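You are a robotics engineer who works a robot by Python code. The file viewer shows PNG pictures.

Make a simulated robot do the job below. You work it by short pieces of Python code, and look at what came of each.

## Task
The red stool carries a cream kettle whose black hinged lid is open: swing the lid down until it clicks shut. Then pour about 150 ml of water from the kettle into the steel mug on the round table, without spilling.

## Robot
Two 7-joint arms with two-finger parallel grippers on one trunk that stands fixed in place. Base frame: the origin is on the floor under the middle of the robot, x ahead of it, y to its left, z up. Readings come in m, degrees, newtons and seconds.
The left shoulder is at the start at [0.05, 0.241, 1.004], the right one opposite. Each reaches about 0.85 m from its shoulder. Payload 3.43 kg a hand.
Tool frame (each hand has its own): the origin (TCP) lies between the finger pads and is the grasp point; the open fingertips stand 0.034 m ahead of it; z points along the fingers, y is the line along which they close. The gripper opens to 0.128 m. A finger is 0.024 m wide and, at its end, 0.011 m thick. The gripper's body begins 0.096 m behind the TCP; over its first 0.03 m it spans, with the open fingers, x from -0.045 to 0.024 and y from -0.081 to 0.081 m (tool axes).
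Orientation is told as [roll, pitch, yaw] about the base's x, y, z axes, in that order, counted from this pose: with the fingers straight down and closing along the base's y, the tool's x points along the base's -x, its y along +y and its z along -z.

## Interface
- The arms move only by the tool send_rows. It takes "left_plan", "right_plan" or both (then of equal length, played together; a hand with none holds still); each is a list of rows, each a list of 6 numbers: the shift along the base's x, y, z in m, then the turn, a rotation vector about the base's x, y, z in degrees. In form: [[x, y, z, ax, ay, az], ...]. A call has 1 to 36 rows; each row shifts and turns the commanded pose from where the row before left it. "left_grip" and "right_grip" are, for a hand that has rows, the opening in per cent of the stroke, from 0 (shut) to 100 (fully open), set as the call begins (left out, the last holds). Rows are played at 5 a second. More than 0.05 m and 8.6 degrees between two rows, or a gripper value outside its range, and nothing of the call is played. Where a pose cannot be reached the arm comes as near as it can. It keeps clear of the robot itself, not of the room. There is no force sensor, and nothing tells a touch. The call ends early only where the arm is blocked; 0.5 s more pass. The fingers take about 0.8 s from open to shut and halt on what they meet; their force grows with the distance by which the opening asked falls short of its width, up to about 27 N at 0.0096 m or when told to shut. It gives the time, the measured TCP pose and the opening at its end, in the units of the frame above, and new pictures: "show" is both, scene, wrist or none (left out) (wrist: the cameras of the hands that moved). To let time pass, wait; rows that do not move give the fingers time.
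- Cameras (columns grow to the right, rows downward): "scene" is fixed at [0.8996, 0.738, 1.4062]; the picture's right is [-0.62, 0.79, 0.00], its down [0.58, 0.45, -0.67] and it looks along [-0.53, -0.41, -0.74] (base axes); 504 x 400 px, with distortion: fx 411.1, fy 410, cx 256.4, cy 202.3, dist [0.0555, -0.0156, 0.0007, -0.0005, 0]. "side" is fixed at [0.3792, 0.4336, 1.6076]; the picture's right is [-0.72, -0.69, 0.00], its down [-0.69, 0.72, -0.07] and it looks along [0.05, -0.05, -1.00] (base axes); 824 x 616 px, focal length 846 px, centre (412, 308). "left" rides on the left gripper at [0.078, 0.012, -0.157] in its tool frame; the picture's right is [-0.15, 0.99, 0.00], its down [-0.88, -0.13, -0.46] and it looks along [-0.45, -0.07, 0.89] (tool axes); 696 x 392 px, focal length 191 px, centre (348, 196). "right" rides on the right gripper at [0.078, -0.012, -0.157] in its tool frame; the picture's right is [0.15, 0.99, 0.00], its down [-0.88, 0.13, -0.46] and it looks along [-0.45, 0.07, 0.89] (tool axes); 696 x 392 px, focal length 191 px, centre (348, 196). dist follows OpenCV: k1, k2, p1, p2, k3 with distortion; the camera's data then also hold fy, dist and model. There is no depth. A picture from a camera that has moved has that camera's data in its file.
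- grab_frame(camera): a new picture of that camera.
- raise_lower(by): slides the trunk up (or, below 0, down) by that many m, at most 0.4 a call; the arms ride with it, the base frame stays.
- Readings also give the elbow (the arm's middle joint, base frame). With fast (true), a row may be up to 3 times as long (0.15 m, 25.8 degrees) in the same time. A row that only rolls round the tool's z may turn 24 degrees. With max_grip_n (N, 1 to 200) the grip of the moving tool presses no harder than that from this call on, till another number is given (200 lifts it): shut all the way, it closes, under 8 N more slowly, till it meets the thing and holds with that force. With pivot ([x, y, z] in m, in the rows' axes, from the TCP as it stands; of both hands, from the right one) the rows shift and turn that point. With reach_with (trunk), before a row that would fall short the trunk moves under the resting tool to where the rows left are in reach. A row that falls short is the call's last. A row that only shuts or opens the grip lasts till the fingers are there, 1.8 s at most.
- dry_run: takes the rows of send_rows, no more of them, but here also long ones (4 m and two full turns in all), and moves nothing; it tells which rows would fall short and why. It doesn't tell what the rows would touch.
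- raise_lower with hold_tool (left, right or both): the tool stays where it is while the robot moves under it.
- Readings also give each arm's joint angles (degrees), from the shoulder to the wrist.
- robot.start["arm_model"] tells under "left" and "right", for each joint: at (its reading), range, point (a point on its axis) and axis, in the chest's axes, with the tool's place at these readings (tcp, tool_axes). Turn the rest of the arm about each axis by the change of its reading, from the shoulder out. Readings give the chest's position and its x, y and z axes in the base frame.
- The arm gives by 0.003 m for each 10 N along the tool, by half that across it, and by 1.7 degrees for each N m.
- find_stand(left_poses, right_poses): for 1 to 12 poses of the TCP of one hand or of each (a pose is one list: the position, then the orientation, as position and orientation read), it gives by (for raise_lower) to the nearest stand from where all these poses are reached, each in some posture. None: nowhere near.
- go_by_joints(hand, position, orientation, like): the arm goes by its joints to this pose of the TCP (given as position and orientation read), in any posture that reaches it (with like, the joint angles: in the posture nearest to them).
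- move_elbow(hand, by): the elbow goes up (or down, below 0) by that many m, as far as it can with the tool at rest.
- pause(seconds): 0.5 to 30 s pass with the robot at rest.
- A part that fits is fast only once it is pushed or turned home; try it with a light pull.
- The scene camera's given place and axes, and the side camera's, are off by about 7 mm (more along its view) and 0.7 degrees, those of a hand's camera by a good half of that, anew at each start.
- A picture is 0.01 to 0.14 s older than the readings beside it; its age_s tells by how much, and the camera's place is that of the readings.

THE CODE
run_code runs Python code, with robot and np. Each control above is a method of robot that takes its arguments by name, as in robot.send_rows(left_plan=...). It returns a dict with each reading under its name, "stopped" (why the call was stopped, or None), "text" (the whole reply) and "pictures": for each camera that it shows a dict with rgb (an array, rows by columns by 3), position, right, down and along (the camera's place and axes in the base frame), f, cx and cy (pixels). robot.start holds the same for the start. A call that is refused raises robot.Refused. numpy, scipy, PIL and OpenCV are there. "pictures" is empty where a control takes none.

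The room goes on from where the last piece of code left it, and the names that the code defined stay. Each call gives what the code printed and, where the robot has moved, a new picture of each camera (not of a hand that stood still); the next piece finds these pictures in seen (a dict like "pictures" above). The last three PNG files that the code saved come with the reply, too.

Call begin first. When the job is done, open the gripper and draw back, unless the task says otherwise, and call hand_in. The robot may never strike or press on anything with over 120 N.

Request:
begin()

```text
The code runs in /workdir/runs/start0.
time: 0.0
left_position: [0.333, 0.3442, 0.9665]
left_orientation: [0.0, -0.1, 0.1]
left_finger_gap: 0.1282
left_joint angles: [-6.6, 118.5, 30.7, 115.1, -54.6, 96.5, -143.3]
left_elbow: [0.0839, 0.5098, 1.1571]
right_position: [0.4383, 0.042, 1.008]
right_orientation: [0.0, 0.0, 0.0]
right_finger_gap: 0.1278
right_joint angles: [111.4, -1.7, -73.1, 64.4, -76.4, 113.1, -107.9]
right_elbow: [0.3379, -0.2135, 1.1221]
trunk travel left (down, up): [-0.175, 0.226]
chest position: [-0.0007, -0.0001, 1.0038]
chest axes: [[1.0, 0.0, 0.0], [0.0, 1.0, 0.0], [0.0, 0.0, 1.0]]
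at 0 s; pictures: scene, right, left, side
```

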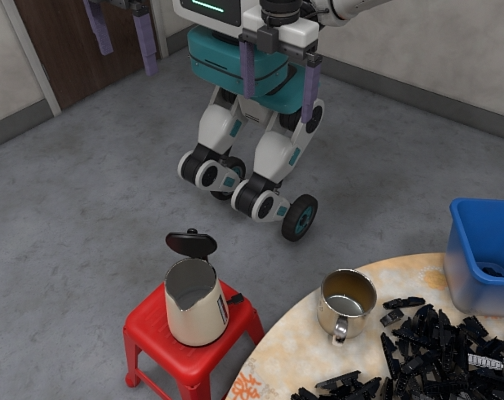

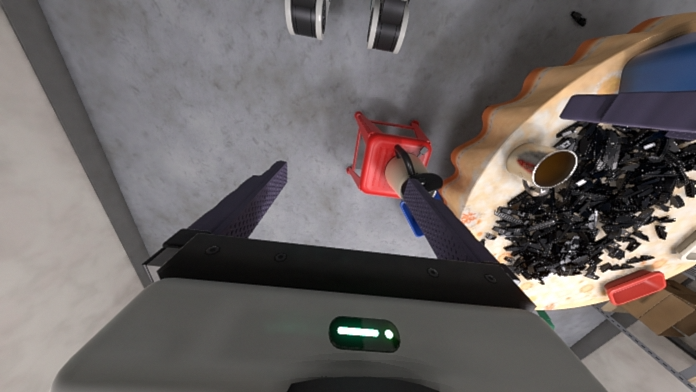

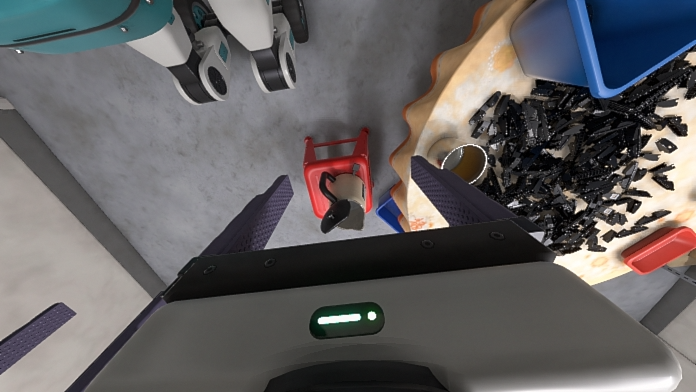

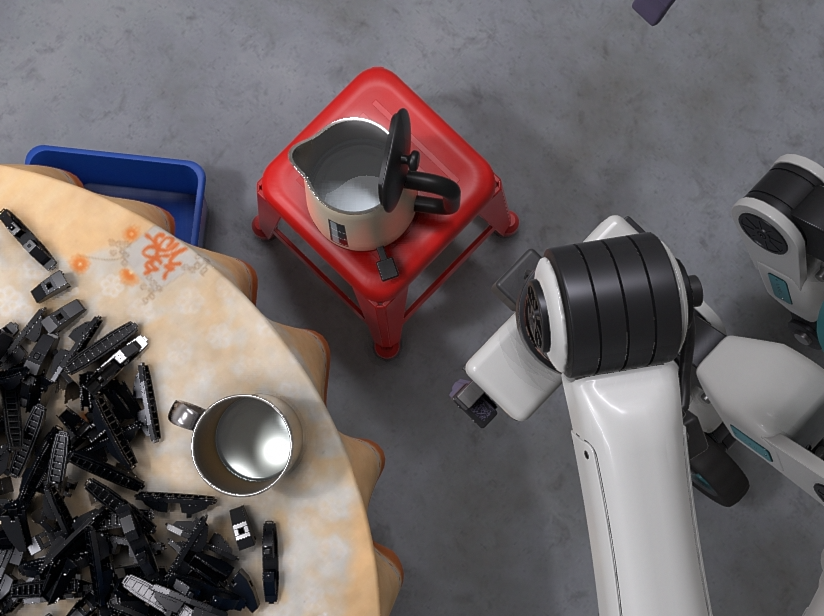

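```python
import numpy as np, cv2
from PIL import Image
print(robot.start.keys())
P=robot.start['pictures']
for k,v in P.items():
    print(k,{a:(b if a!='rgb' else b.shape) for a,b in v.items()})
print(robot.start['arm_model'])
def crop(img,box,s,name):
    im=Image.fromarray(img).crop(box)
    im=im.resize((int(im.width*s),int(im.height*s)),Image.LANCZOS); im.save(name)
crop(P['side']['rgb'],(250,60,520,330),4,'a.png')
crop(P['scene']['rgb'],(110,210,400,400),4,'b.png')
crop(P['side']['rgb'],(150,370,330,520),5,'c.png')
```

```text
dict_keys(['stopped', 'text', 'time', 'left_position', 'left_orientation', 'left_finger_gap', 'left_joint angles', 'left_elbow', 'right_position', 'right_orientation', 'right_finger_gap', 'right_joint angles', 'right_elbow', 'trunk travel left (down, up)', 'chest position', 'chest axes', 'pictures', 'arm_model'])
scene {'position': array([0.8996, 0.738 , 1.4062]), 'right': array([-0.6151,  0.7884,  0.    ]), 'down': array([ 0.5822,  0.4542, -0.6744]), 'along': array([-0.5317, -0.4148, -0.7384]), 'f': 411.1, 'cx': 256.4, 'cy': 202.3, 'fy': 410.0, 'dist': array([ 0.0555, -0.0156,  0.0007, -0.0005,  0.    ]), 'model': 'radial', 'age_s': 0.051, 'rgb': (400, 504, 3)}
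right {'position': array([0.3612, 0.0321, 1.1653]), 'right': array([-0.1453,  0.9893,  0.0013]), 'down': array([0.8804, 0.1287, 0.4564]), 'along': array([ 0.4514,  0.0675, -0.8898]), 'f': 191.2, 'cx': 348.0, 'cy': 196.0, 'age_s': 0.025, 'rgb': (392, 696, 3)}
left {'position': array([0.2551, 0.3575, 1.1234]), 'right': array([ 0.1457,  0.9893, -0.0014]), 'down': array([ 0.8807, -0.129 ,  0.4557]), 'along': array([ 0.4507, -0.0676, -0.8902]), 'f': 191.2, 'cx': 348.0, 'cy': 196.0, 'age_s': 0.023, 'rgb': (392, 696, 3)}
side {'position': array([0.3792, 0.4336, 1.6076]), 'right': array([-0.7205, -0.6935,  0.    ]), 'down': array([-0.6918,  0.7187, -0.0698]), 'along': array([ 0.0484, -0.0503, -0.9976]), 'f': 846.2, 'cx': 412.0, 'cy': 308.0, 'age_s': 0.031, 'rgb': (616, 824, 3)}
{'left': {'at': [-6.59, 118.46, 30.68, 115.06, -54.6, 96.52, -143.31], 'range': [[-66.0, 170.0], [-23.0, 147.0], [-147.0, 147.0], [2.0, 144.0], [-164.0, 164.0], [-115.0, 115.0], [-172.0, 172.0]], 'point': [[0.05, 0.1767, 0.0], [0.05, 0.2411, 0.0], [0.0551, 0.3229, 0.044], [0.0851, 0.5088, 0.1537], [0.1703, 0.4658, 0.1761], [0.333, 0.3449, 0.1993], [0.333, 0.3449, 0.1443]], 'axis': [[0.0, -1.0, 0.0], [0.9934, 0.0, -0.1148], [-0.0547, -0.8791, -0.4735], [0.4201, 0.4099, -0.8096], [-0.7974, 0.5926, -0.1137], [0.5965, 0.8026, 0.0003], [-0.0004, -0.0001, 1.0]], 'slides': [False, False, False, False, False, False, False], 'tcp': [0.333, 0.3449, -0.0367], 'tool_axes': [[-1.0, -0.0013, -0.0004], [-0.0013, 1.0, 0.0001], [0.0004, 0.0001, -1.0]]}, 'right': {'at': [111.41, -1.7, -73.1, 64.43, -76.36, 113.09, -107.85], 'range': [[-66.0, 170.0], [-23.0, 147.0], [-147.0, 147.0], [2.0, 144.0], [-164.0, 164.0], [-115.0, 115.0], [-172.0, 172.0]], 'point': [[0.05, -0.1768, 0.0], [0.05, -0.2412, 0.0], [0.1365, -0.2384, 0.0339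], [0.3358, -0.2128, 0.1183], [0.3808, -0.1365, 0.1603], [0.4384, 0.0421, 0.2403], [0.4384, 0.0421, 0.1853]], 'axis': [[0.0, -1.0, 0.0], [0.3651, 0.0, -0.931], [0.9306, 0.0297, 0.3649], [-0.3413, -0.2906, 0.8939], [0.2821, 0.8755, 0.3923], [-0.9518, 0.3066, 0.0001], [-0.0001, 0.0001, -1.0]], 'slides': [False, False, False, False, False, False, False], 'tcp': [0.4384, 0.0421, 0.0043], 'tool_axes': [[-1.0, 0.0001, 0.0001], [0.0001, 1.0, 0.0001], [-0.0001, 0.0001, -1.0]]}}
at 0 s; pictures: a.png, b.png, c.png
```

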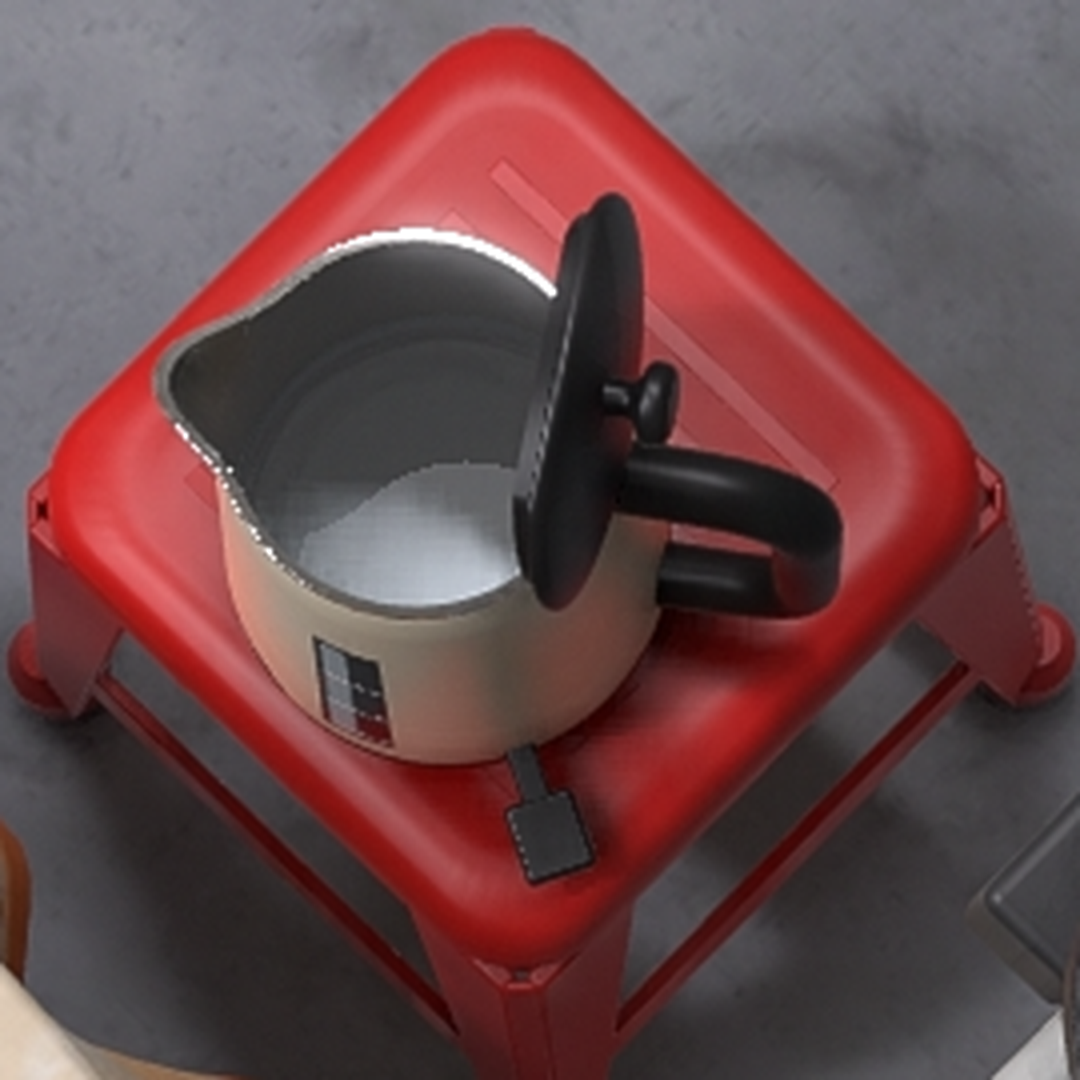

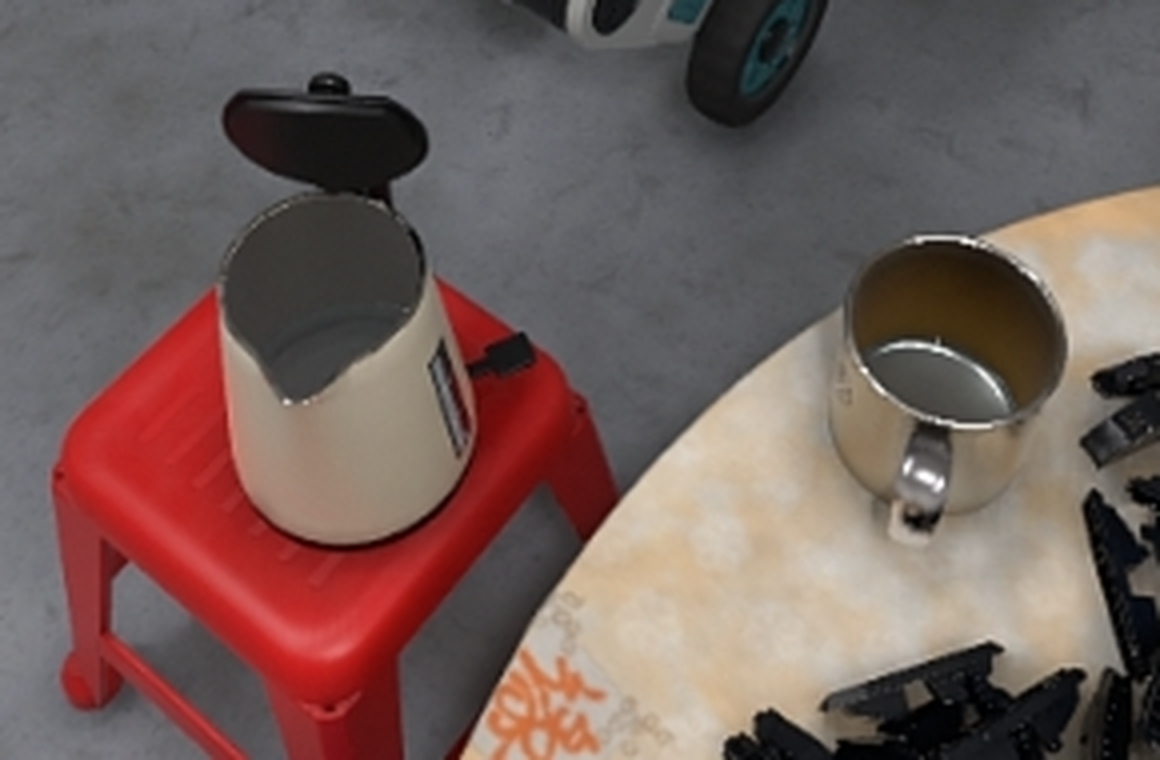

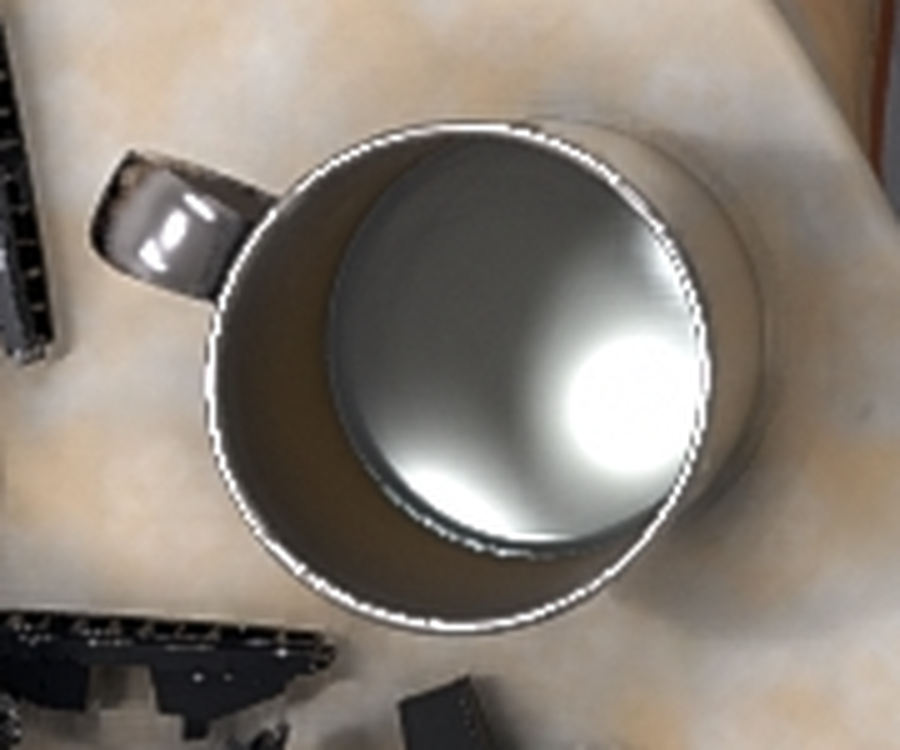

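```python
from scipy.spatial.transform import Rotation as Rot
from scipy.optimize import least_squares
def Kmat(c): return np.array([[c['f'],0,c['cx']],[0,c.get('fy',c['f']),c['cy']],[0,0,1.]])
def ray(c,uv):
    if 'dist' in c:
        x,y=cv2.undistortPoints(np.array([[uv]],float),Kmat(c),np.array(c['dist']))[0,0]
    else:
        x=(uv[0]-c['cx'])/c['f']; y=(uv[1]-c['cy'])/c['f']
    d=x*np.array(c['right'])+y*np.array(c['down'])+np.array(c['along'])
    return np.array(c['position']),d/np.linalg.norm(d)
def proj(c,p):
    p=np.atleast_2d(p)-np.array(c['position'])
    X=p@np.array([c['right'],c['down'],c['along']]).T
    x=X[:,0]/X[:,2]; y=X[:,1]/X[:,2]
    if 'dist' in c:
        k1,k2,p1,p2,k3=c['dist']; r2=x*x+y*y; s=1+k1*r2+k2*r2**2+k3*r2**3
        x,y=x*s+2*p1*x*y+p2*(r2+2*x*x), y*s+p1*(r2+2*y*y)+2*p2*x*y
    return np.c_[c['f']*x+c['cx'],c.get('fy',c['f'])*y+c['cy']]
def tri(*obs):
    A=np.zeros((3,3));b=np.zeros(3);rs=[]
    for c,uv in obs:
        o,d=ray(c,uv);M=np.eye(3)-np.outer(d,d);A+=M;b+=M@o;rs.append((o,M))
    p=np.linalg.solve(A,b)
    return p,[round(float(np.linalg.norm(M@(p-o))),4) for o,M in rs]
def atz(c,uv,z):
    o,d=ray(c,uv);return o+d*(z-o[2])/d[2]
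np.set_printoptions(precision=4,suppress=True)
S=P['side'];C=P['scene']
sa=lambda x,y:(250+x/4,60+y/4)
sb=lambda x,y:(110+x/4,210+y/4)
sc=lambda x,y:(150+x/5,370+y/5)
print('spout',tri((S,sa(157,380)),(C,sb(293,403))))
print('knob',tri((S,sa(660,402)),(C,sb(329,85))))
print('plug',tri((S,sa(552,838)),(C,sb(512,352))))
print('mug rim c',tri((S,sc(458,377)),(C,sb(955,331))))
print('mug bottom c',tri((S,sc(535,340)),(C,sb(935,395))))
print('kettle rim c',tri((S,sa(415,422)),(C,sb(323,280))))
print('flower',tri((S,(160,255)),(C,sb(540,720))))
crop(P['left']['rgb'],(280,110,420,250),7,'a.png')
crop(P['right']['rgb'],(330,100,470,240),7,'b.png')
```

```text
spout (array([0.6627, 0.3535, 0.5996]), [0.0017, 0.0017])
knob (array([0.5348, 0.2676, 0.6783]), [0.0022, 0.0022])
plug (array([0.4972, 0.36  , 0.4276]), [0.0018, 0.0018])
mug rim c (array([0.4541, 0.6237, 0.6769]), [0.0, 0.0])
mug bottom c (array([0.4519, 0.6213, 0.6058]), [0.002, 0.002])
kettle rim c (array([0.5976, 0.3093, 0.5952]), [0.0032, 0.0032])
flower (array([0.6987, 0.5513, 0.5688]), [0.0017, 0.0017])
at 0 s; pictures: a.png, b.png
```

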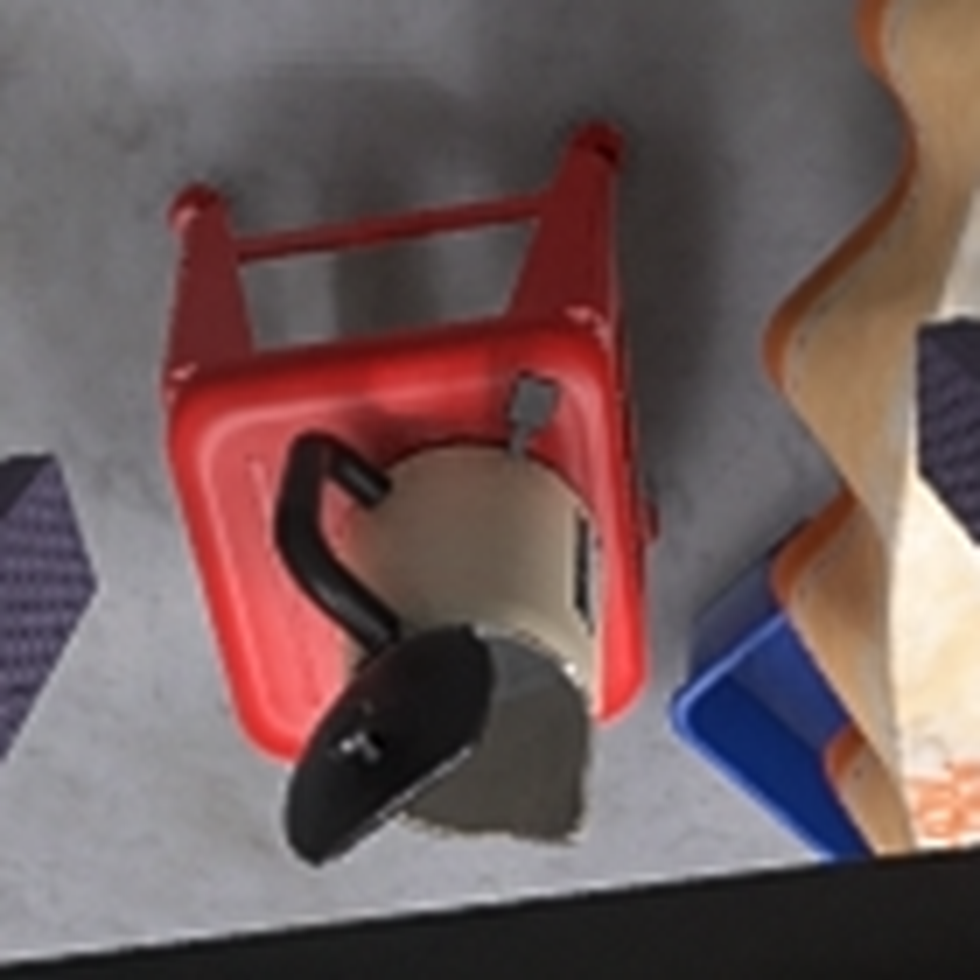

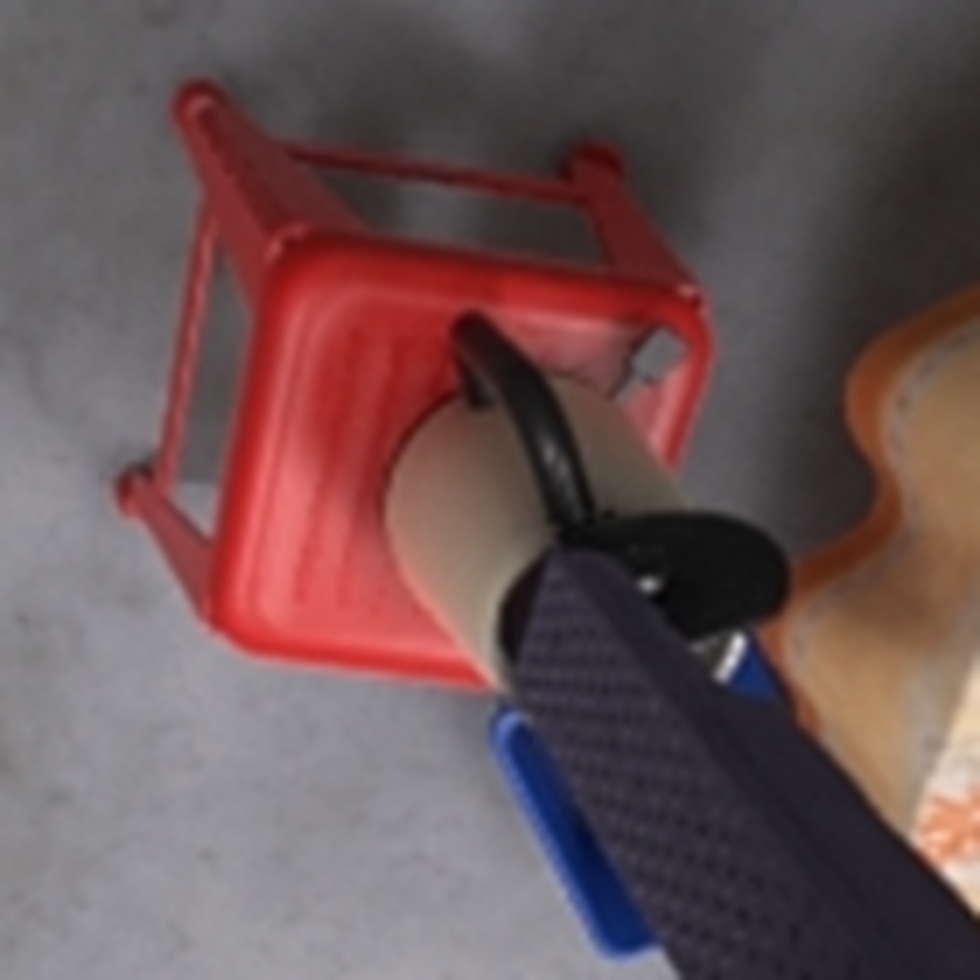

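```python
R0=np.diag([-1.,1,-1])
def o2R(o): return Rot.from_euler('xyz',o,degrees=True).as_matrix()@R0
def R2o(R): return Rot.from_matrix(R@R0.T).as_euler('xyz',degrees=True)
st=dict(robot.start)
cmd={h:(np.array(st[h+'_position']),o2R(st[h+'_orientation'])) for h in('left','right')}
def upd(r):
    global st
    st.update({k:v for k,v in r.items() if k!='pictures'});return r
def meas(h): return np.array(st[h+'_position']),o2R(st[h+'_orientation'])
def rows_to(p0,Ra,p1,Rb,step=0.03,ang=6,nmin=1):
    rv=Rot.from_matrix(Rb@Ra.T).as_rotvec(degrees=True);d=np.array(p1)-p0
    n=max(nmin,int(np.ceil(np.linalg.norm(d)/step)),int(np.ceil(np.linalg.norm(rv)/ang)))
    return [list(map(float,np.r_[d/n,rv/n]))]*n
def brief(h):
    print(h,'t',st['time'],st[h+'_position'],st[h+'_orientation'],'gap',st[h+'_finger_gap'],'q',st[h+'_joint angles'],'elb',st[h+'_elbow'],'chest',st['chest position'][2],'stop',st['stopped'])
def play(h,rows,grip=None,**kw):
    for i in range(0,len(rows),36):
        a={h+'_plan':rows[i:i+36]}
        if grip is not None:a[h+'_grip']=grip
        r=upd(robot.send_rows(**a,**kw))
        if r['stopped']:
            print('STOP',r['text']);cmd[h]=meas(h);return r
        p,R=cmd[h]
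        for w in rows[i:i+36]:
            p=p+np.array(w[:3]);R=Rot.from_rotvec(w[3:],degrees=True).as_matrix()@R
        cmd[h]=(p,R)
    return r
def move(h,p,R=None,grip=None,step=0.03,ang=6,nmin=1,**kw):
    p0,Ra=cmd[h]
    if R is None:R=Ra
    r=play(h,rows_to(p0,Ra,p,R,step,ang,nmin),grip,**kw);brief(h);return r
def dry(h,*poses):
    p0,Ra=cmd[h];rows=[]
    for p,R in poses:
        rows+=rows_to(p0,Ra,p,R,9,999);p0,Ra=np.array(p),R
    print(robot.dry_run(**{h+'_plan':rows})['text'])
def toolR(z,x):
    z=np.array(z,float);z/=np.linalg.norm(z);x=np.array(x,float);x=x-z*(x@z);x/=np.linalg.norm(x)
    return np.c_[x,np.cross(z,x),z]
def grab(c): return robot.grab_frame(camera=c)['pictures'][c]
dry('left',([0.60,0.31,0.85],o2R([0,0,0])))
dry('right',([0.60,0.10,0.75],o2R([0,0,60])),([0.72,0.14,0.60],o2R([0,-30,100])))
print(robot.grab_frame(camera='side')['text'])
```

```text
left hand would fall short: row 1 (row 1: joint 1, 2 at its end (1 is at the shoulder); short by 0.01 m and 0.0 degrees; another posture of the arm reaches the last pose; with reach_with the robot looks for a place from which the rows are in reach)
right hand would fall short: row 1, 2 (row 1: joint 7 at its end (1 is at the shoulder); short by 0.093 m and 18.0 degrees; no clear posture reaches the last pose from here; with reach_with the robot looks for a place from which the rows are in reach)
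taken
at 0 s; pictures: scene, side
```

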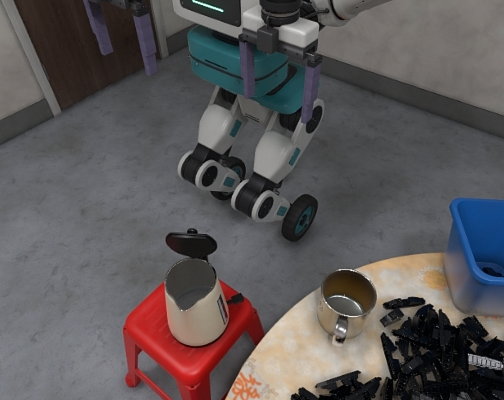

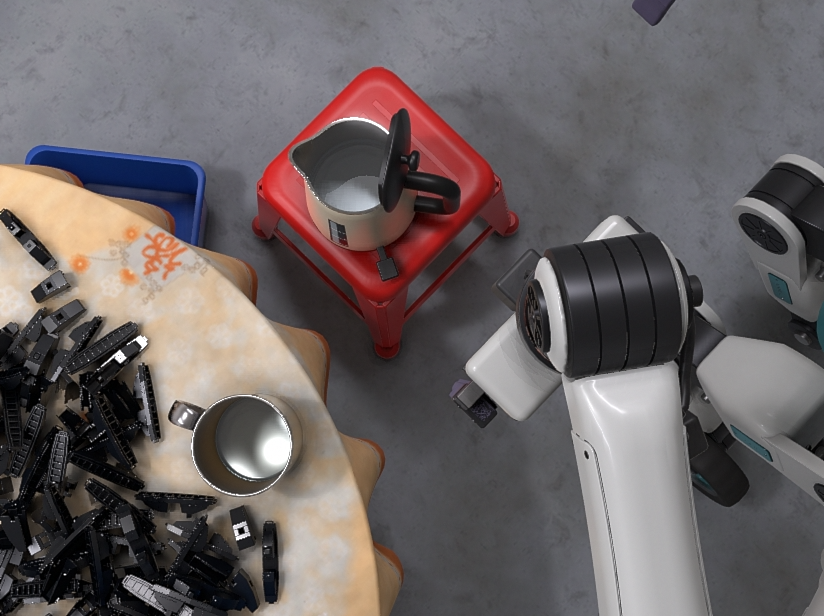

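```python
AM=robot.start['arm_model']
def fk(h,q,cz=1.0038,pts=False):
    m=AM[h];R=np.eye(3);t=np.zeros(3);J=[]
    for i in range(7):
        a=np.array(m['axis'][i]);a=a/np.linalg.norm(a);p=np.array(m['point'][i])
        J.append(R@p+t+[0,0,cz])
        Ri=Rot.from_rotvec(a*np.radians(q[i]-m['at'][i])).as_matrix()
        t=R@(p-Ri@p)+t;R=R@Ri
    p=R@np.array(m['tcp'])+t+[-0.0007,0,cz];Rt=R@np.array(m['tool_axes']).T
    return (p,Rt,np.array(J)) if pts else (p,Rt)
def ik(h,p,R,q0,cz=1.0038,w=1e-4,mg=3):
    rg=np.array(AM[h]['range']);lo=rg[:,0]+mg;hi=rg[:,1]-mg;q0=np.clip(q0,lo+.01,hi-.01)
    def f(q):
        a,b=fk(h,q,cz);return np.r_[a-p,0.3*Rot.from_matrix(b@R.T).as_rotvec(),w*np.radians(q-q0)]
    s=least_squares(f,q0,bounds=(lo,hi),x_scale=50,max_nfev=60)
    return s.x,np.linalg.norm(s.fun[:6])
def iks(h,p,R,cz,n=14,seed=0):
    rg=np.array(AM[h]['range']);rs=np.random.RandomState(seed);out=[]
    for i in range(n):
        q,e=ik(h,np.array(p),R,rs.uniform(rg[:,0],rg[:,1])*0.7+0.3*rg.mean(1),cz)
        if e<0.002: out.append(q)
    return out
def avg(c,n=6):
    fs=[grab(c) for i in range(n)];o=dict(fs[0]);o['rgb']=np.mean([f['rgb'] for f in fs],0).round().astype(np.uint8);return o
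S0=avg('side');C0=avg('scene')
def gam(img,g=0.6): return (255*(img/255.)**g).astype(np.uint8)
crop(gam(S0['rgb']),(280,100,470,260),6,'a.png')
crop(gam(C0['rgb']),(150,220,260,355),8,'b.png')
print(fk('left',st['left_joint angles']))
print(st['time'])
```

```text
(array([0.3322, 0.3447, 0.9671]), array([[-1.    , -0.0007,  0.0005],
       [-0.0007,  1.    ,  0.0009],
       [-0.0005,  0.0009, -1.    ]]))
0.0
at 0 s; pictures: a.png, b.png
```

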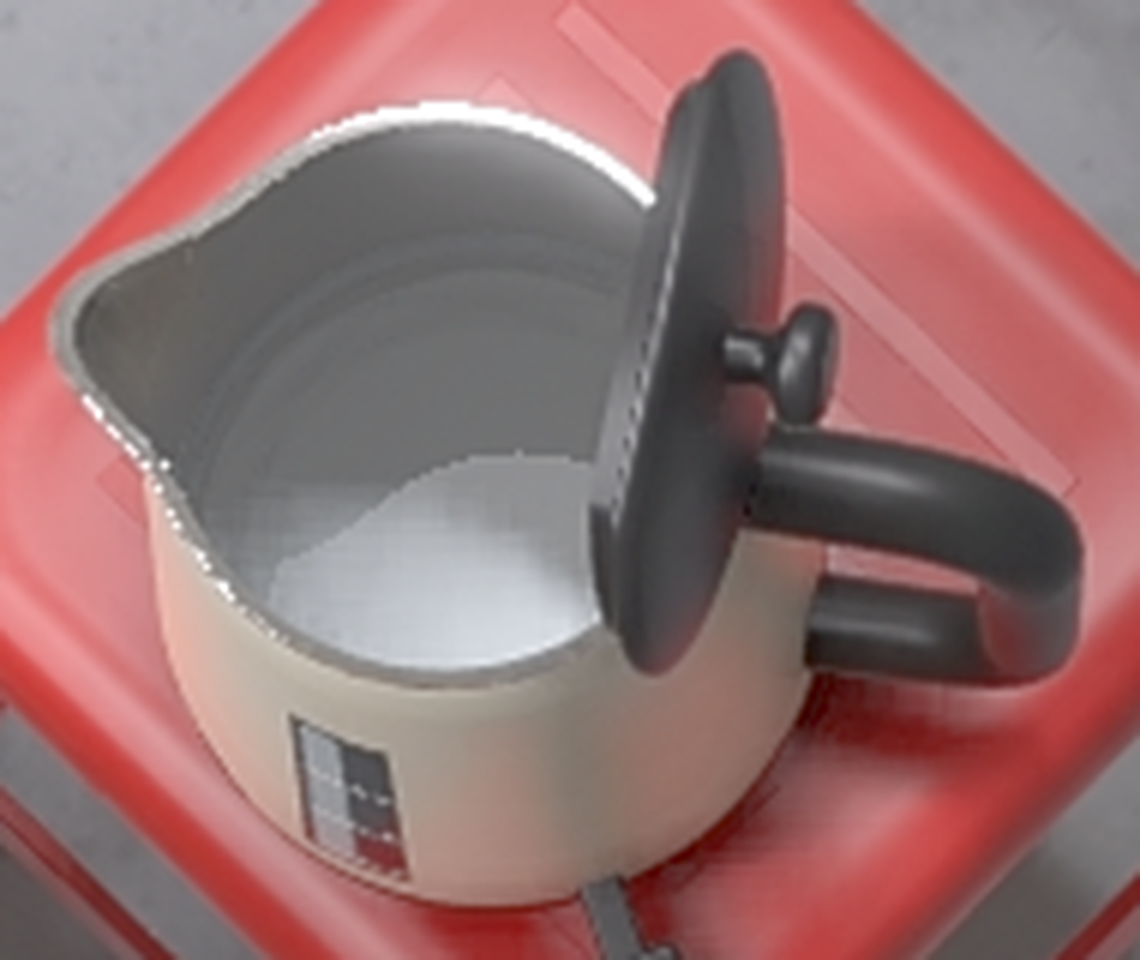

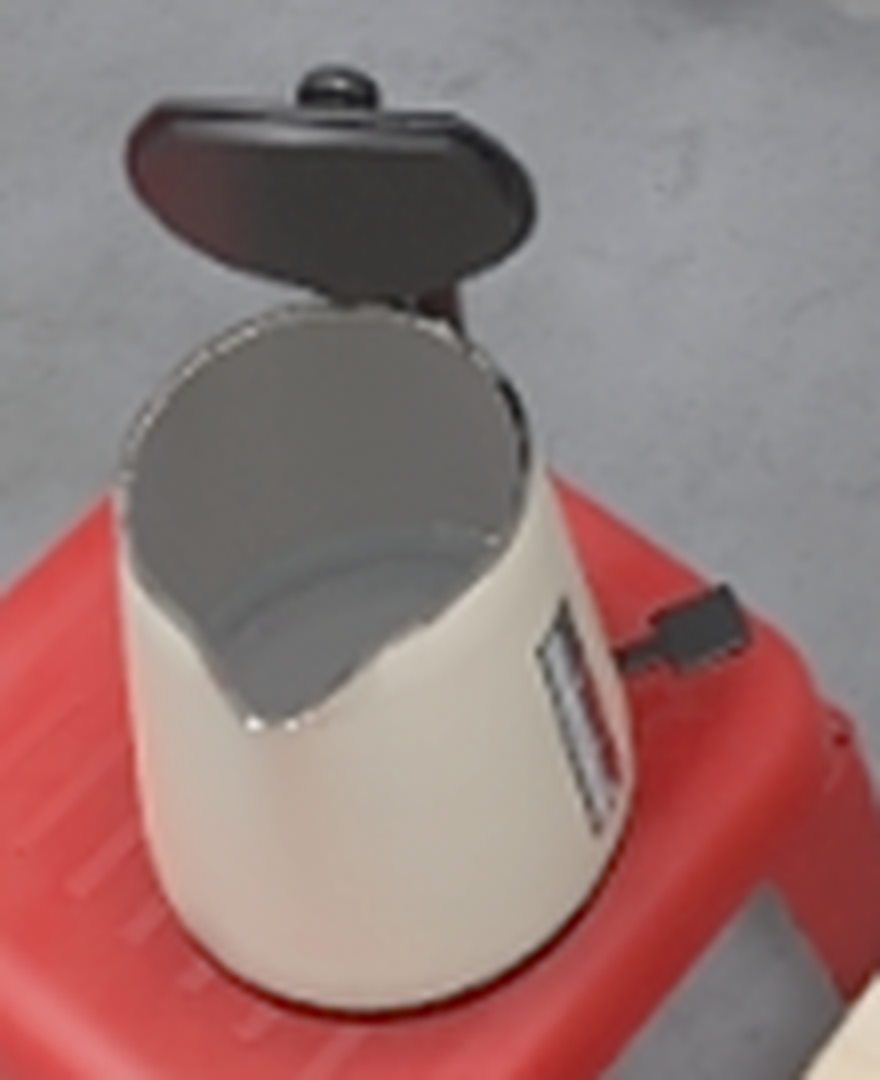

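```python
import time
yk=np.radians(34);u=np.array([np.cos(yk),np.sin(yk),0]);v=np.array([-np.sin(yk),np.cos(yk),0]);ez=np.array([0,0,1.])
kc=np.array([0.5976,0.3093,0])
def graspR(yaw,down,camtop=True):
    y=np.radians(yaw);d=np.radians(down);uu=np.array([np.cos(y),np.sin(y),0])
    z=uu*np.cos(d)-ez*np.sin(d);x=uu*np.sin(d)+ez*np.cos(d)
    return toolR(z,x if camtop else -x)
t0=time.time()
g=kc-0.125*u+0.53*ez
for h in('right','left'):
  for down in(0,30):
    for ct in (True,False):
        qs=iks(h,g,graspR(34,down,ct),0.84,n=6)
        print(h,down,ct,len(qs));
        for q in qs[:3]:print('   ',q.round(0),fk(h,q,0.84,True)[2][3])
print(time.time()-t0)
```

```text
right 0 True 6
    [ 27. -10. -74.  68. -73. -37. -82.] [ 0.1933 -0.1706  0.5736]
    [ 13. -17. -53.  68. -93. -21. -86.] [ 0.1264 -0.1372  0.5575]
    [ 26. -10. -73.  68. 106.  36.  98.] [ 0.1897 -0.1695  0.572 ]
right 0 False 4
    [ 17. -14. -60.  68. -85. -26.  94.] [ 0.1485 -0.1511  0.5595]
    [ 27. -10. -74.  68. -73. -37.  98.] [ 0.1944 -0.1709  0.5741]
    [  9. -20. -47.  68.  77.  16. -84.] [ 0.1067 -0.1218  0.5589]
right 30 True 5
    [  88.  -19. -126.   79. -161.   53.  113.] [ 0.3364 -0.123   0.8174]
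    [  88.  -19. -126.   79. -161.   53.  113.] [ 0.3364 -0.123   0.8174]
    [ 23. -19. -54.  79. 161.  53.  30.] [ 0.1709 -0.1235  0.5792]
right 30 False 3
    [ 22. -19. -54.  79. -19. -53.  30.] [ 0.1694 -0.1226  0.579 ]
    [  88.  -19. -126.   79. -161.   53.  -67.] [ 0.3364 -0.123   0.8174]
    [ 50.  -9. -85.  79.  -3. -59.  66.] [ 0.284  -0.1727  0.6475]
left 0 True 5
    [ -1.  11. -36. 101. -81. -71. -93.] [0.0584 0.2877 0.533 ]
    [ 35.  31. -86. 101. 133. 108. 104.] [0.2114 0.3821 0.6151]
    [ -2.  10. -35. 101.  98.  70.  86.] [0.0553 0.2834 0.5323]
left 0 False 3
    [  1.  14. -40. 101. -78. -75.  87.] [0.0705 0.3028 0.5362]
    [  37.   31.  -88.  101.  -45. -109.  105.] [0.2168 0.3825 0.6194]
    [  2.  15. -42. 101. -77. -77.  88.] [0.0758 0.3087 0.5379]
left 30 True 4
    [  80.   33. -119.  117. -161.  104.  131.] [0.3152 0.3929 0.7841]
    [  2.   4. -26. 117. 135.  82.  53.] [0.0808 0.2556 0.5312]
    [  22.   28.  -52.  117.  -26. -101. -102.] [0.166  0.3717 0.5831]
left 30 False 4
    [  6.  11. -32. 117. -41. -88.  59.] [0.1007 0.292  0.5377]
    [ 15.  22. -44. 117. -32. -97.  71.] [0.141  0.3468 0.5624]
    [  80.   33. -119.  117. -161.  104.  -49.] [0.3152 0.393  0.7842]
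8.356651782989502
at 0 s; pictures: none, as the robot has not moved
```

```python
r=upd(robot.raise_lower(by=-0.16));print(r['text'])
for h in cmd:cmd[h]=meas(h)
cz=st['chest position'][2]
Rv=graspR(85,10,True);pv=np.array([0.52,0.10,0.58])
q,e=ik('right',pv,Rv,np.array([25,-10,-74,68,-73,-37,-82.]),cz);print(q,e)
for q in iks('right',pv,Rv,cz,8):print(q.round(0))
```

```text
time: 2.5
left_position: [0.3325, 0.3448, 0.8074]
left_orientation: [0.0, -0.1, 0.1]
left_finger_gap: 0.1282
left_joint angles: [-6.5, 118.6, 30.6, 114.9, -54.4, 96.5, -143.4]
left_elbow: [0.0836, 0.5083, 0.9973]
right_position: [0.438, 0.0423, 0.8475]
right_orientation: [0.0, 0.0, 0.0]
right_finger_gap: 0.1278
right_joint angles: [111.7, -1.7, -73.2, 64.3, -76.1, 113.1, -107.9]
right_elbow: [0.3373, -0.2134, 0.9614]
trunk travel left (down, up): [-0.015, 0.386]
chest position: [-0.0, 0.0003, 0.8432]
chest axes: [[1.0, 0.0, -0.0001], [0.0, 1.0, 0.0], [0.0001, 0.0, 1.0]]
[ 48.0596  20.0425 -63.1818  73.0234 -51.3079  40.5786 -83.3615] 3.8662842067429847e-07
[ 42.  16. -51.  73. -66.  47. -78.]
[ 52.  22. -71.  73. -41.  37. -88.]
[ 46.  19. -59.  73. 124. -43.  99.]
[ 32.   6. -30.  73.  93. -61. 107.]
[ 54.  22. -74.  73. -38.  36. -90.]
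[ 51.  21. -68.  73. -45.  38. -87.]
[ 46.  19. -60.  73. -55.  42. -82.]
at 3 s; pictures: scene, right, left, side
```

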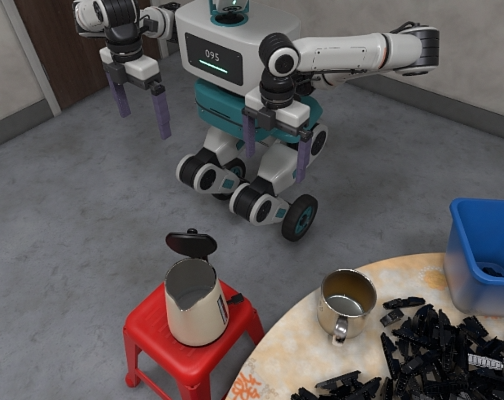

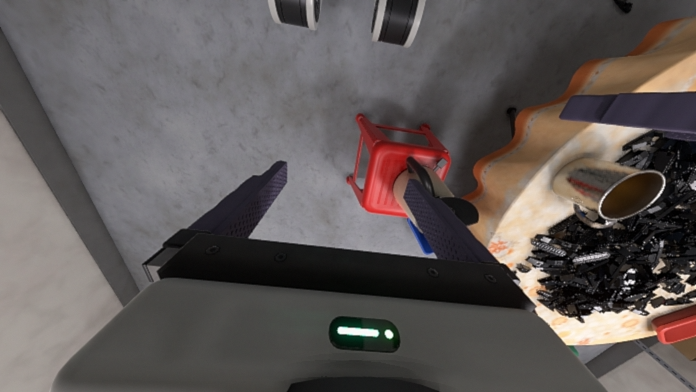

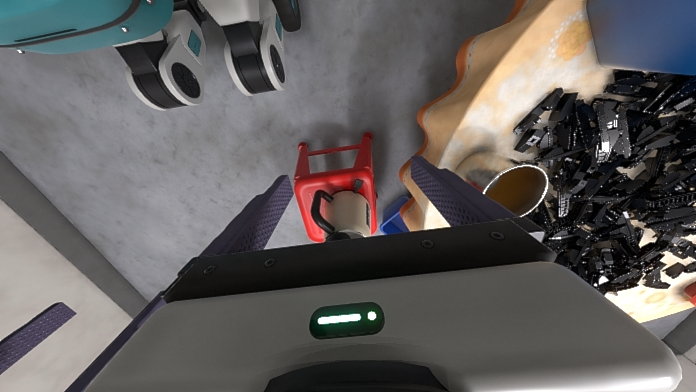

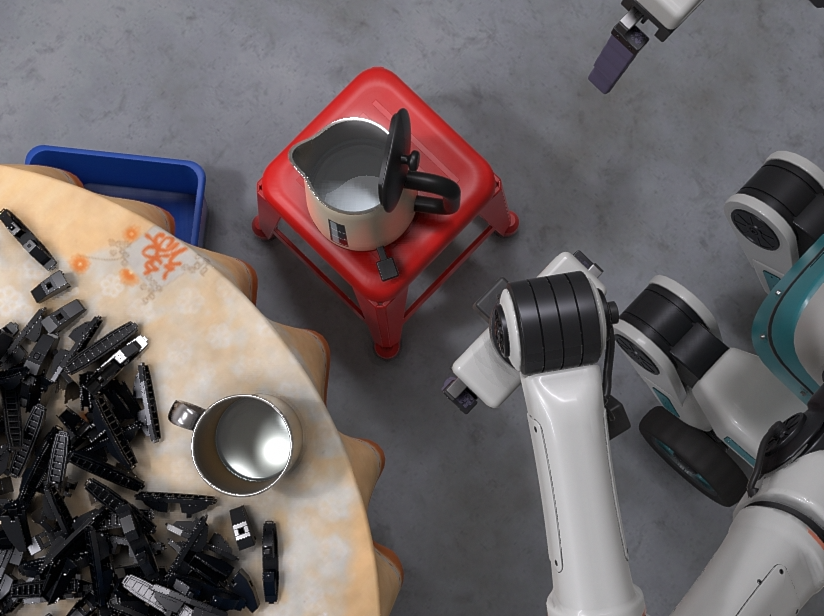

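```python
V=[]  # all views
V+= [('l0',P['left']),('r0',P['right']),('l1',seen['left']),('r1',seen['right'])]
def jpath(h,q1,n=6):
    q0=np.array(st[h+'_joint angles'])
    for s in np.linspace(0,1,n):
        p,R,J=fk(h,q0+(q1-q0)*s,st['chest position'][2],True);print(p,'z',R[:,2].round(2),'x',R[:,0].round(2),'wr',J[5],'el',J[3])
def goj(h,p,R,like):
    r=upd(robot.go_by_joints(hand=h,position=list(map(float,p)),orientation=list(map(float,R2o(R))),like=list(map(float,like))))
    cmd[h]=meas(h);brief(h);return r
pv=np.array([0.52,0.06,0.62])
q,e=ik('right',pv,Rv,np.array([46,19,-60,73,-55,42,-82.]),cz);print(q,e)
jpath('right',q)
goj('right',pv,Rv,q)
```

```text
[ 48.5651  26.6637 -58.9047  80.6853 -54.1336  43.4379 -76.1972] 2.132686024251491e-08
[0.4373 0.042  0.8492] z [ 0.  0. -1.] x [-1.  0. -0.] wr [0.4379 0.0419 1.0852] el [ 0.3352 -0.2128  0.9629]
[0.4461 0.0737 0.7919] z [-0.18  0.31 -0.93] x [-0.97  0.11  0.22] wr [0.4896 0.0003 1.0121] el [ 0.3556 -0.2438  0.8988]
[0.4547 0.0967 0.7496] z [-0.29  0.59 -0.75] x [-0.85  0.21  0.48] wr [ 0.5233 -0.0424  0.9277] el [ 0.3586 -0.2748  0.8317]
[0.471  0.1046 0.7137] z [-0.28  0.81 -0.52] x [-0.63  0.26  0.73] wr [ 0.5366 -0.0857  0.8372] el [ 0.3441 -0.3056  0.7668]
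[0.4951 0.093  0.6733] z [-0.14  0.94 -0.31] x [-0.32  0.25  0.91] wr [ 0.5287 -0.1289  0.7464] el [ 0.3137 -0.3357  0.709 ]
[0.52 0.06 0.62] z [ 0.09  0.98 -0.17] x [0.02 0.17 0.98] wr [ 0.5005 -0.1715  0.661 ] el [ 0.2703 -0.3649  0.6625]
right t 5.3 [0.5197, 0.0596, 0.6205] [-0.4, 80.1, -95.6] gap 0.1278 q [47.9, 26.5, -57.9, 81.0, -55.5, 43.7, -75.3] elb [0.2676, -0.3666, 0.6631] chest 0.843 stop None
at 5 s; pictures: scene, right, side
```

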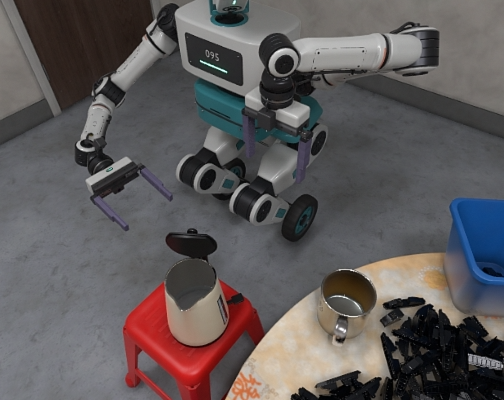

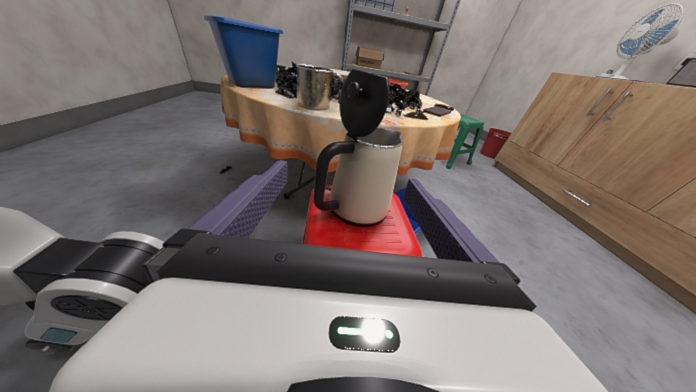

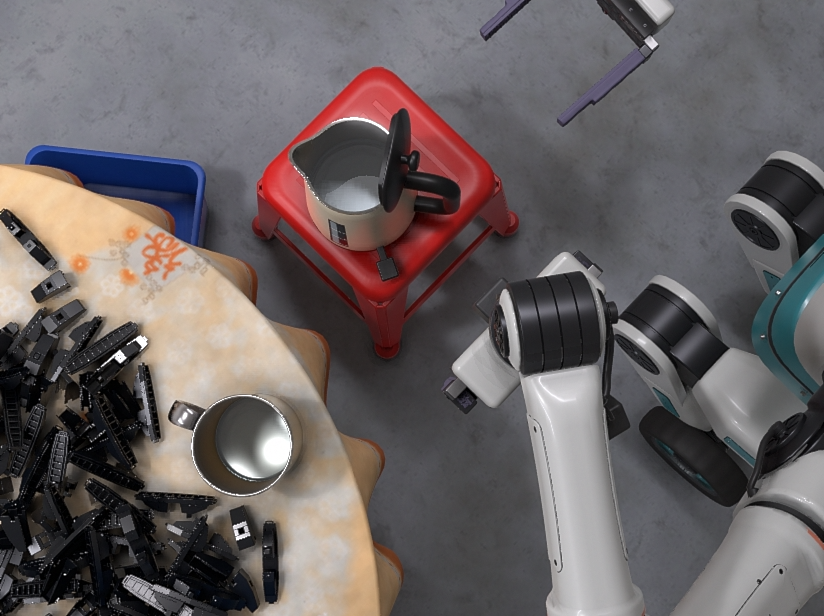

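```python
V.append(('r2',avg('right',3)))
R2=graspR(98,5,True);p2=np.array([0.52,0.13,0.55])
dry('right',(p2,R2))
move('right',p2,R2)
V.append(('r3',avg('right',4)))
crop(gam(V[-1][1]['rgb'],0.7),(280,0,520,260),4,'a.png')
```

```text
every row is in reach
right t 6.5 [0.5197, 0.1329, 0.55] [2.9, 85.0, -78.7] gap 0.1278 q [50.6, 1.4, -54.7, 37.8, -48.6, 68.1, -103.0] elb [0.298, -0.2323, 0.6562] chest 0.843 stop None
at 6 s; pictures: scene, right, side, a.png
```

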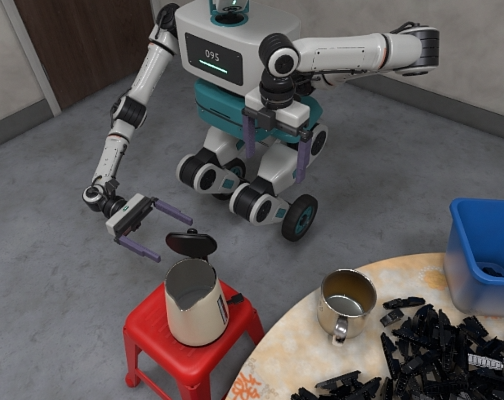

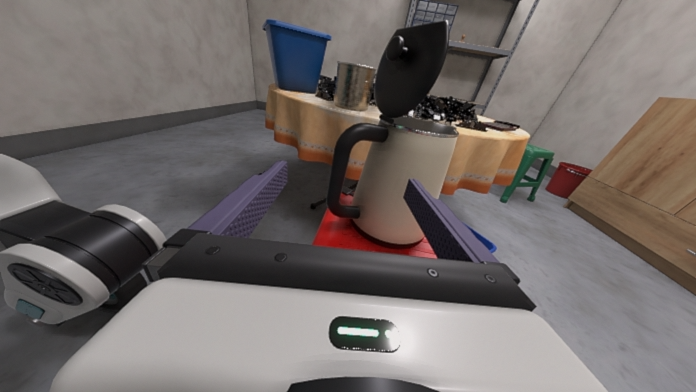

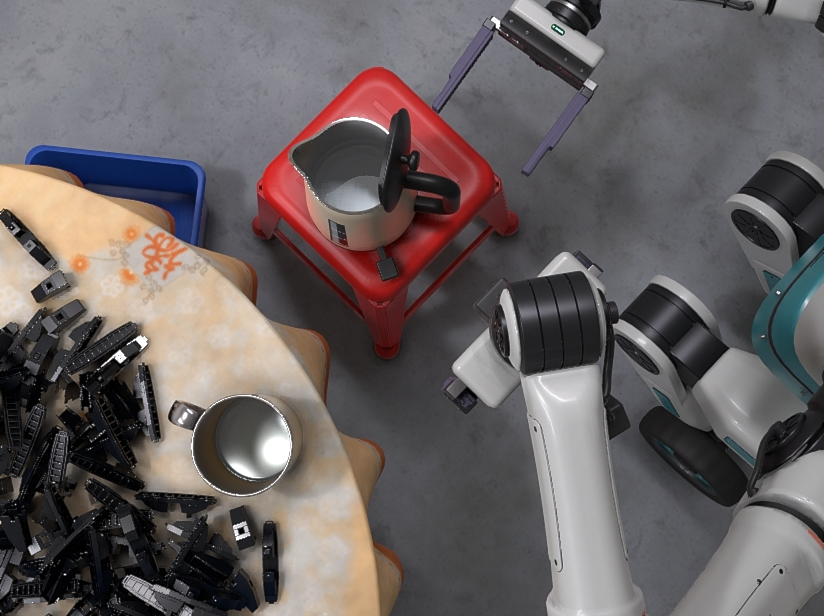

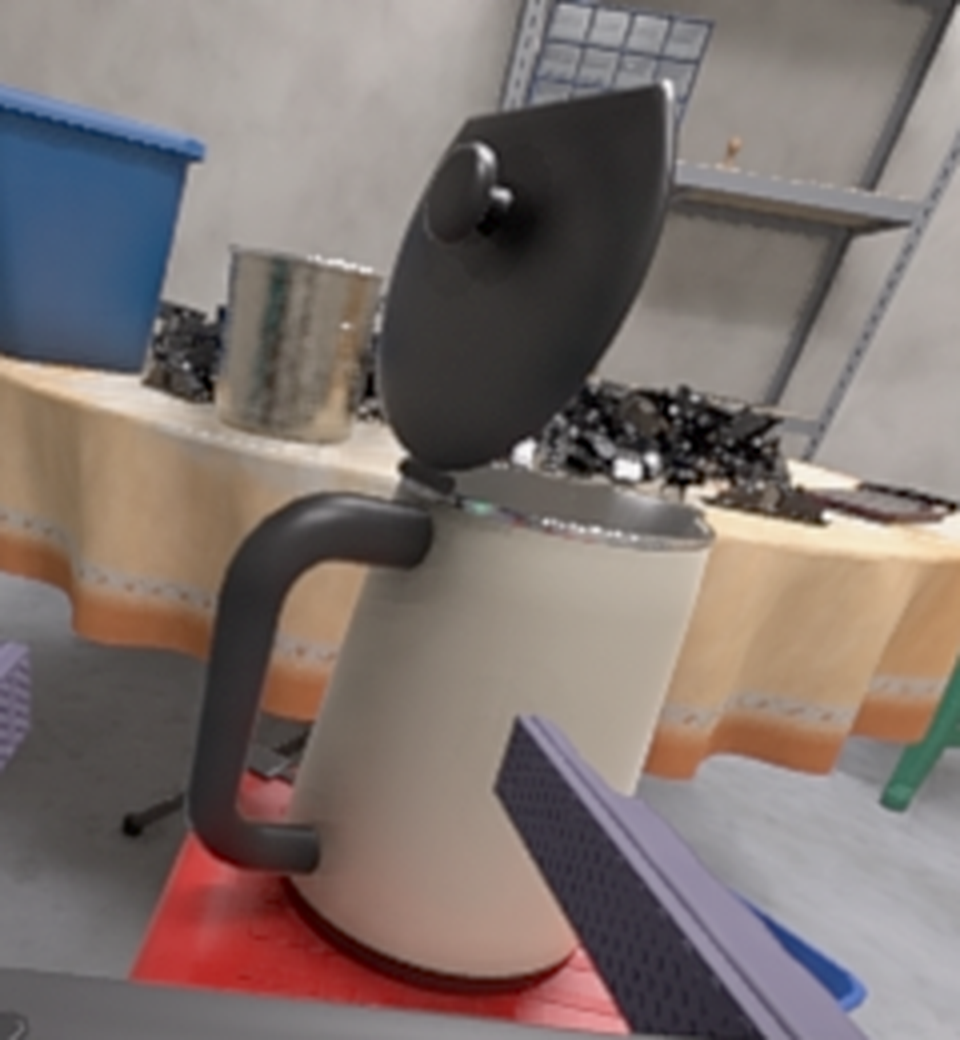

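```python
V.append(('s3',avg('side',3)));V.append(('c3',avg('scene',3)))
TP={'r3':meas('right')}
R3=graspR(75,35,True);p3=np.array([0.56,0.14,0.72])
dry('right',(np.array([0.52,0.10,0.68]),graspR(85,20)),(p3,R3),(np.array([0.60,0.21,0.72]),graspR(75,42)))
move('right',[0.52,0.10,0.68],graspR(85,20))
move('right',p3,R3)
V.append(('r4',avg('right',4)));TP['r4']=meas('right')
crop(gam(V[-1][1]['rgb'],0.7),(260,20,500,260),4,'a.png')
```

```text
every row is in reach
right t 7.9 [0.5215, 0.0997, 0.6804] [0.0, 69.9, -95.1] gap 0.1278 q [65.2, 24.8, -68.8, 85.7, -67.2, 40.6, -49.5] elb [0.3126, -0.3547, 0.7287] chest 0.843 stop None
right t 9.1 [0.5603, 0.1411, 0.7214] [0.0, 54.9, -105.2] gap 0.1278 q [86.1, 14.7, -82.3, 77.6, -79.9, 42.6, -18.6] elb [0.3517, -0.3014, 0.8301] chest 0.8459 stop None
at 9 s; pictures: scene, right, side, a.png
```

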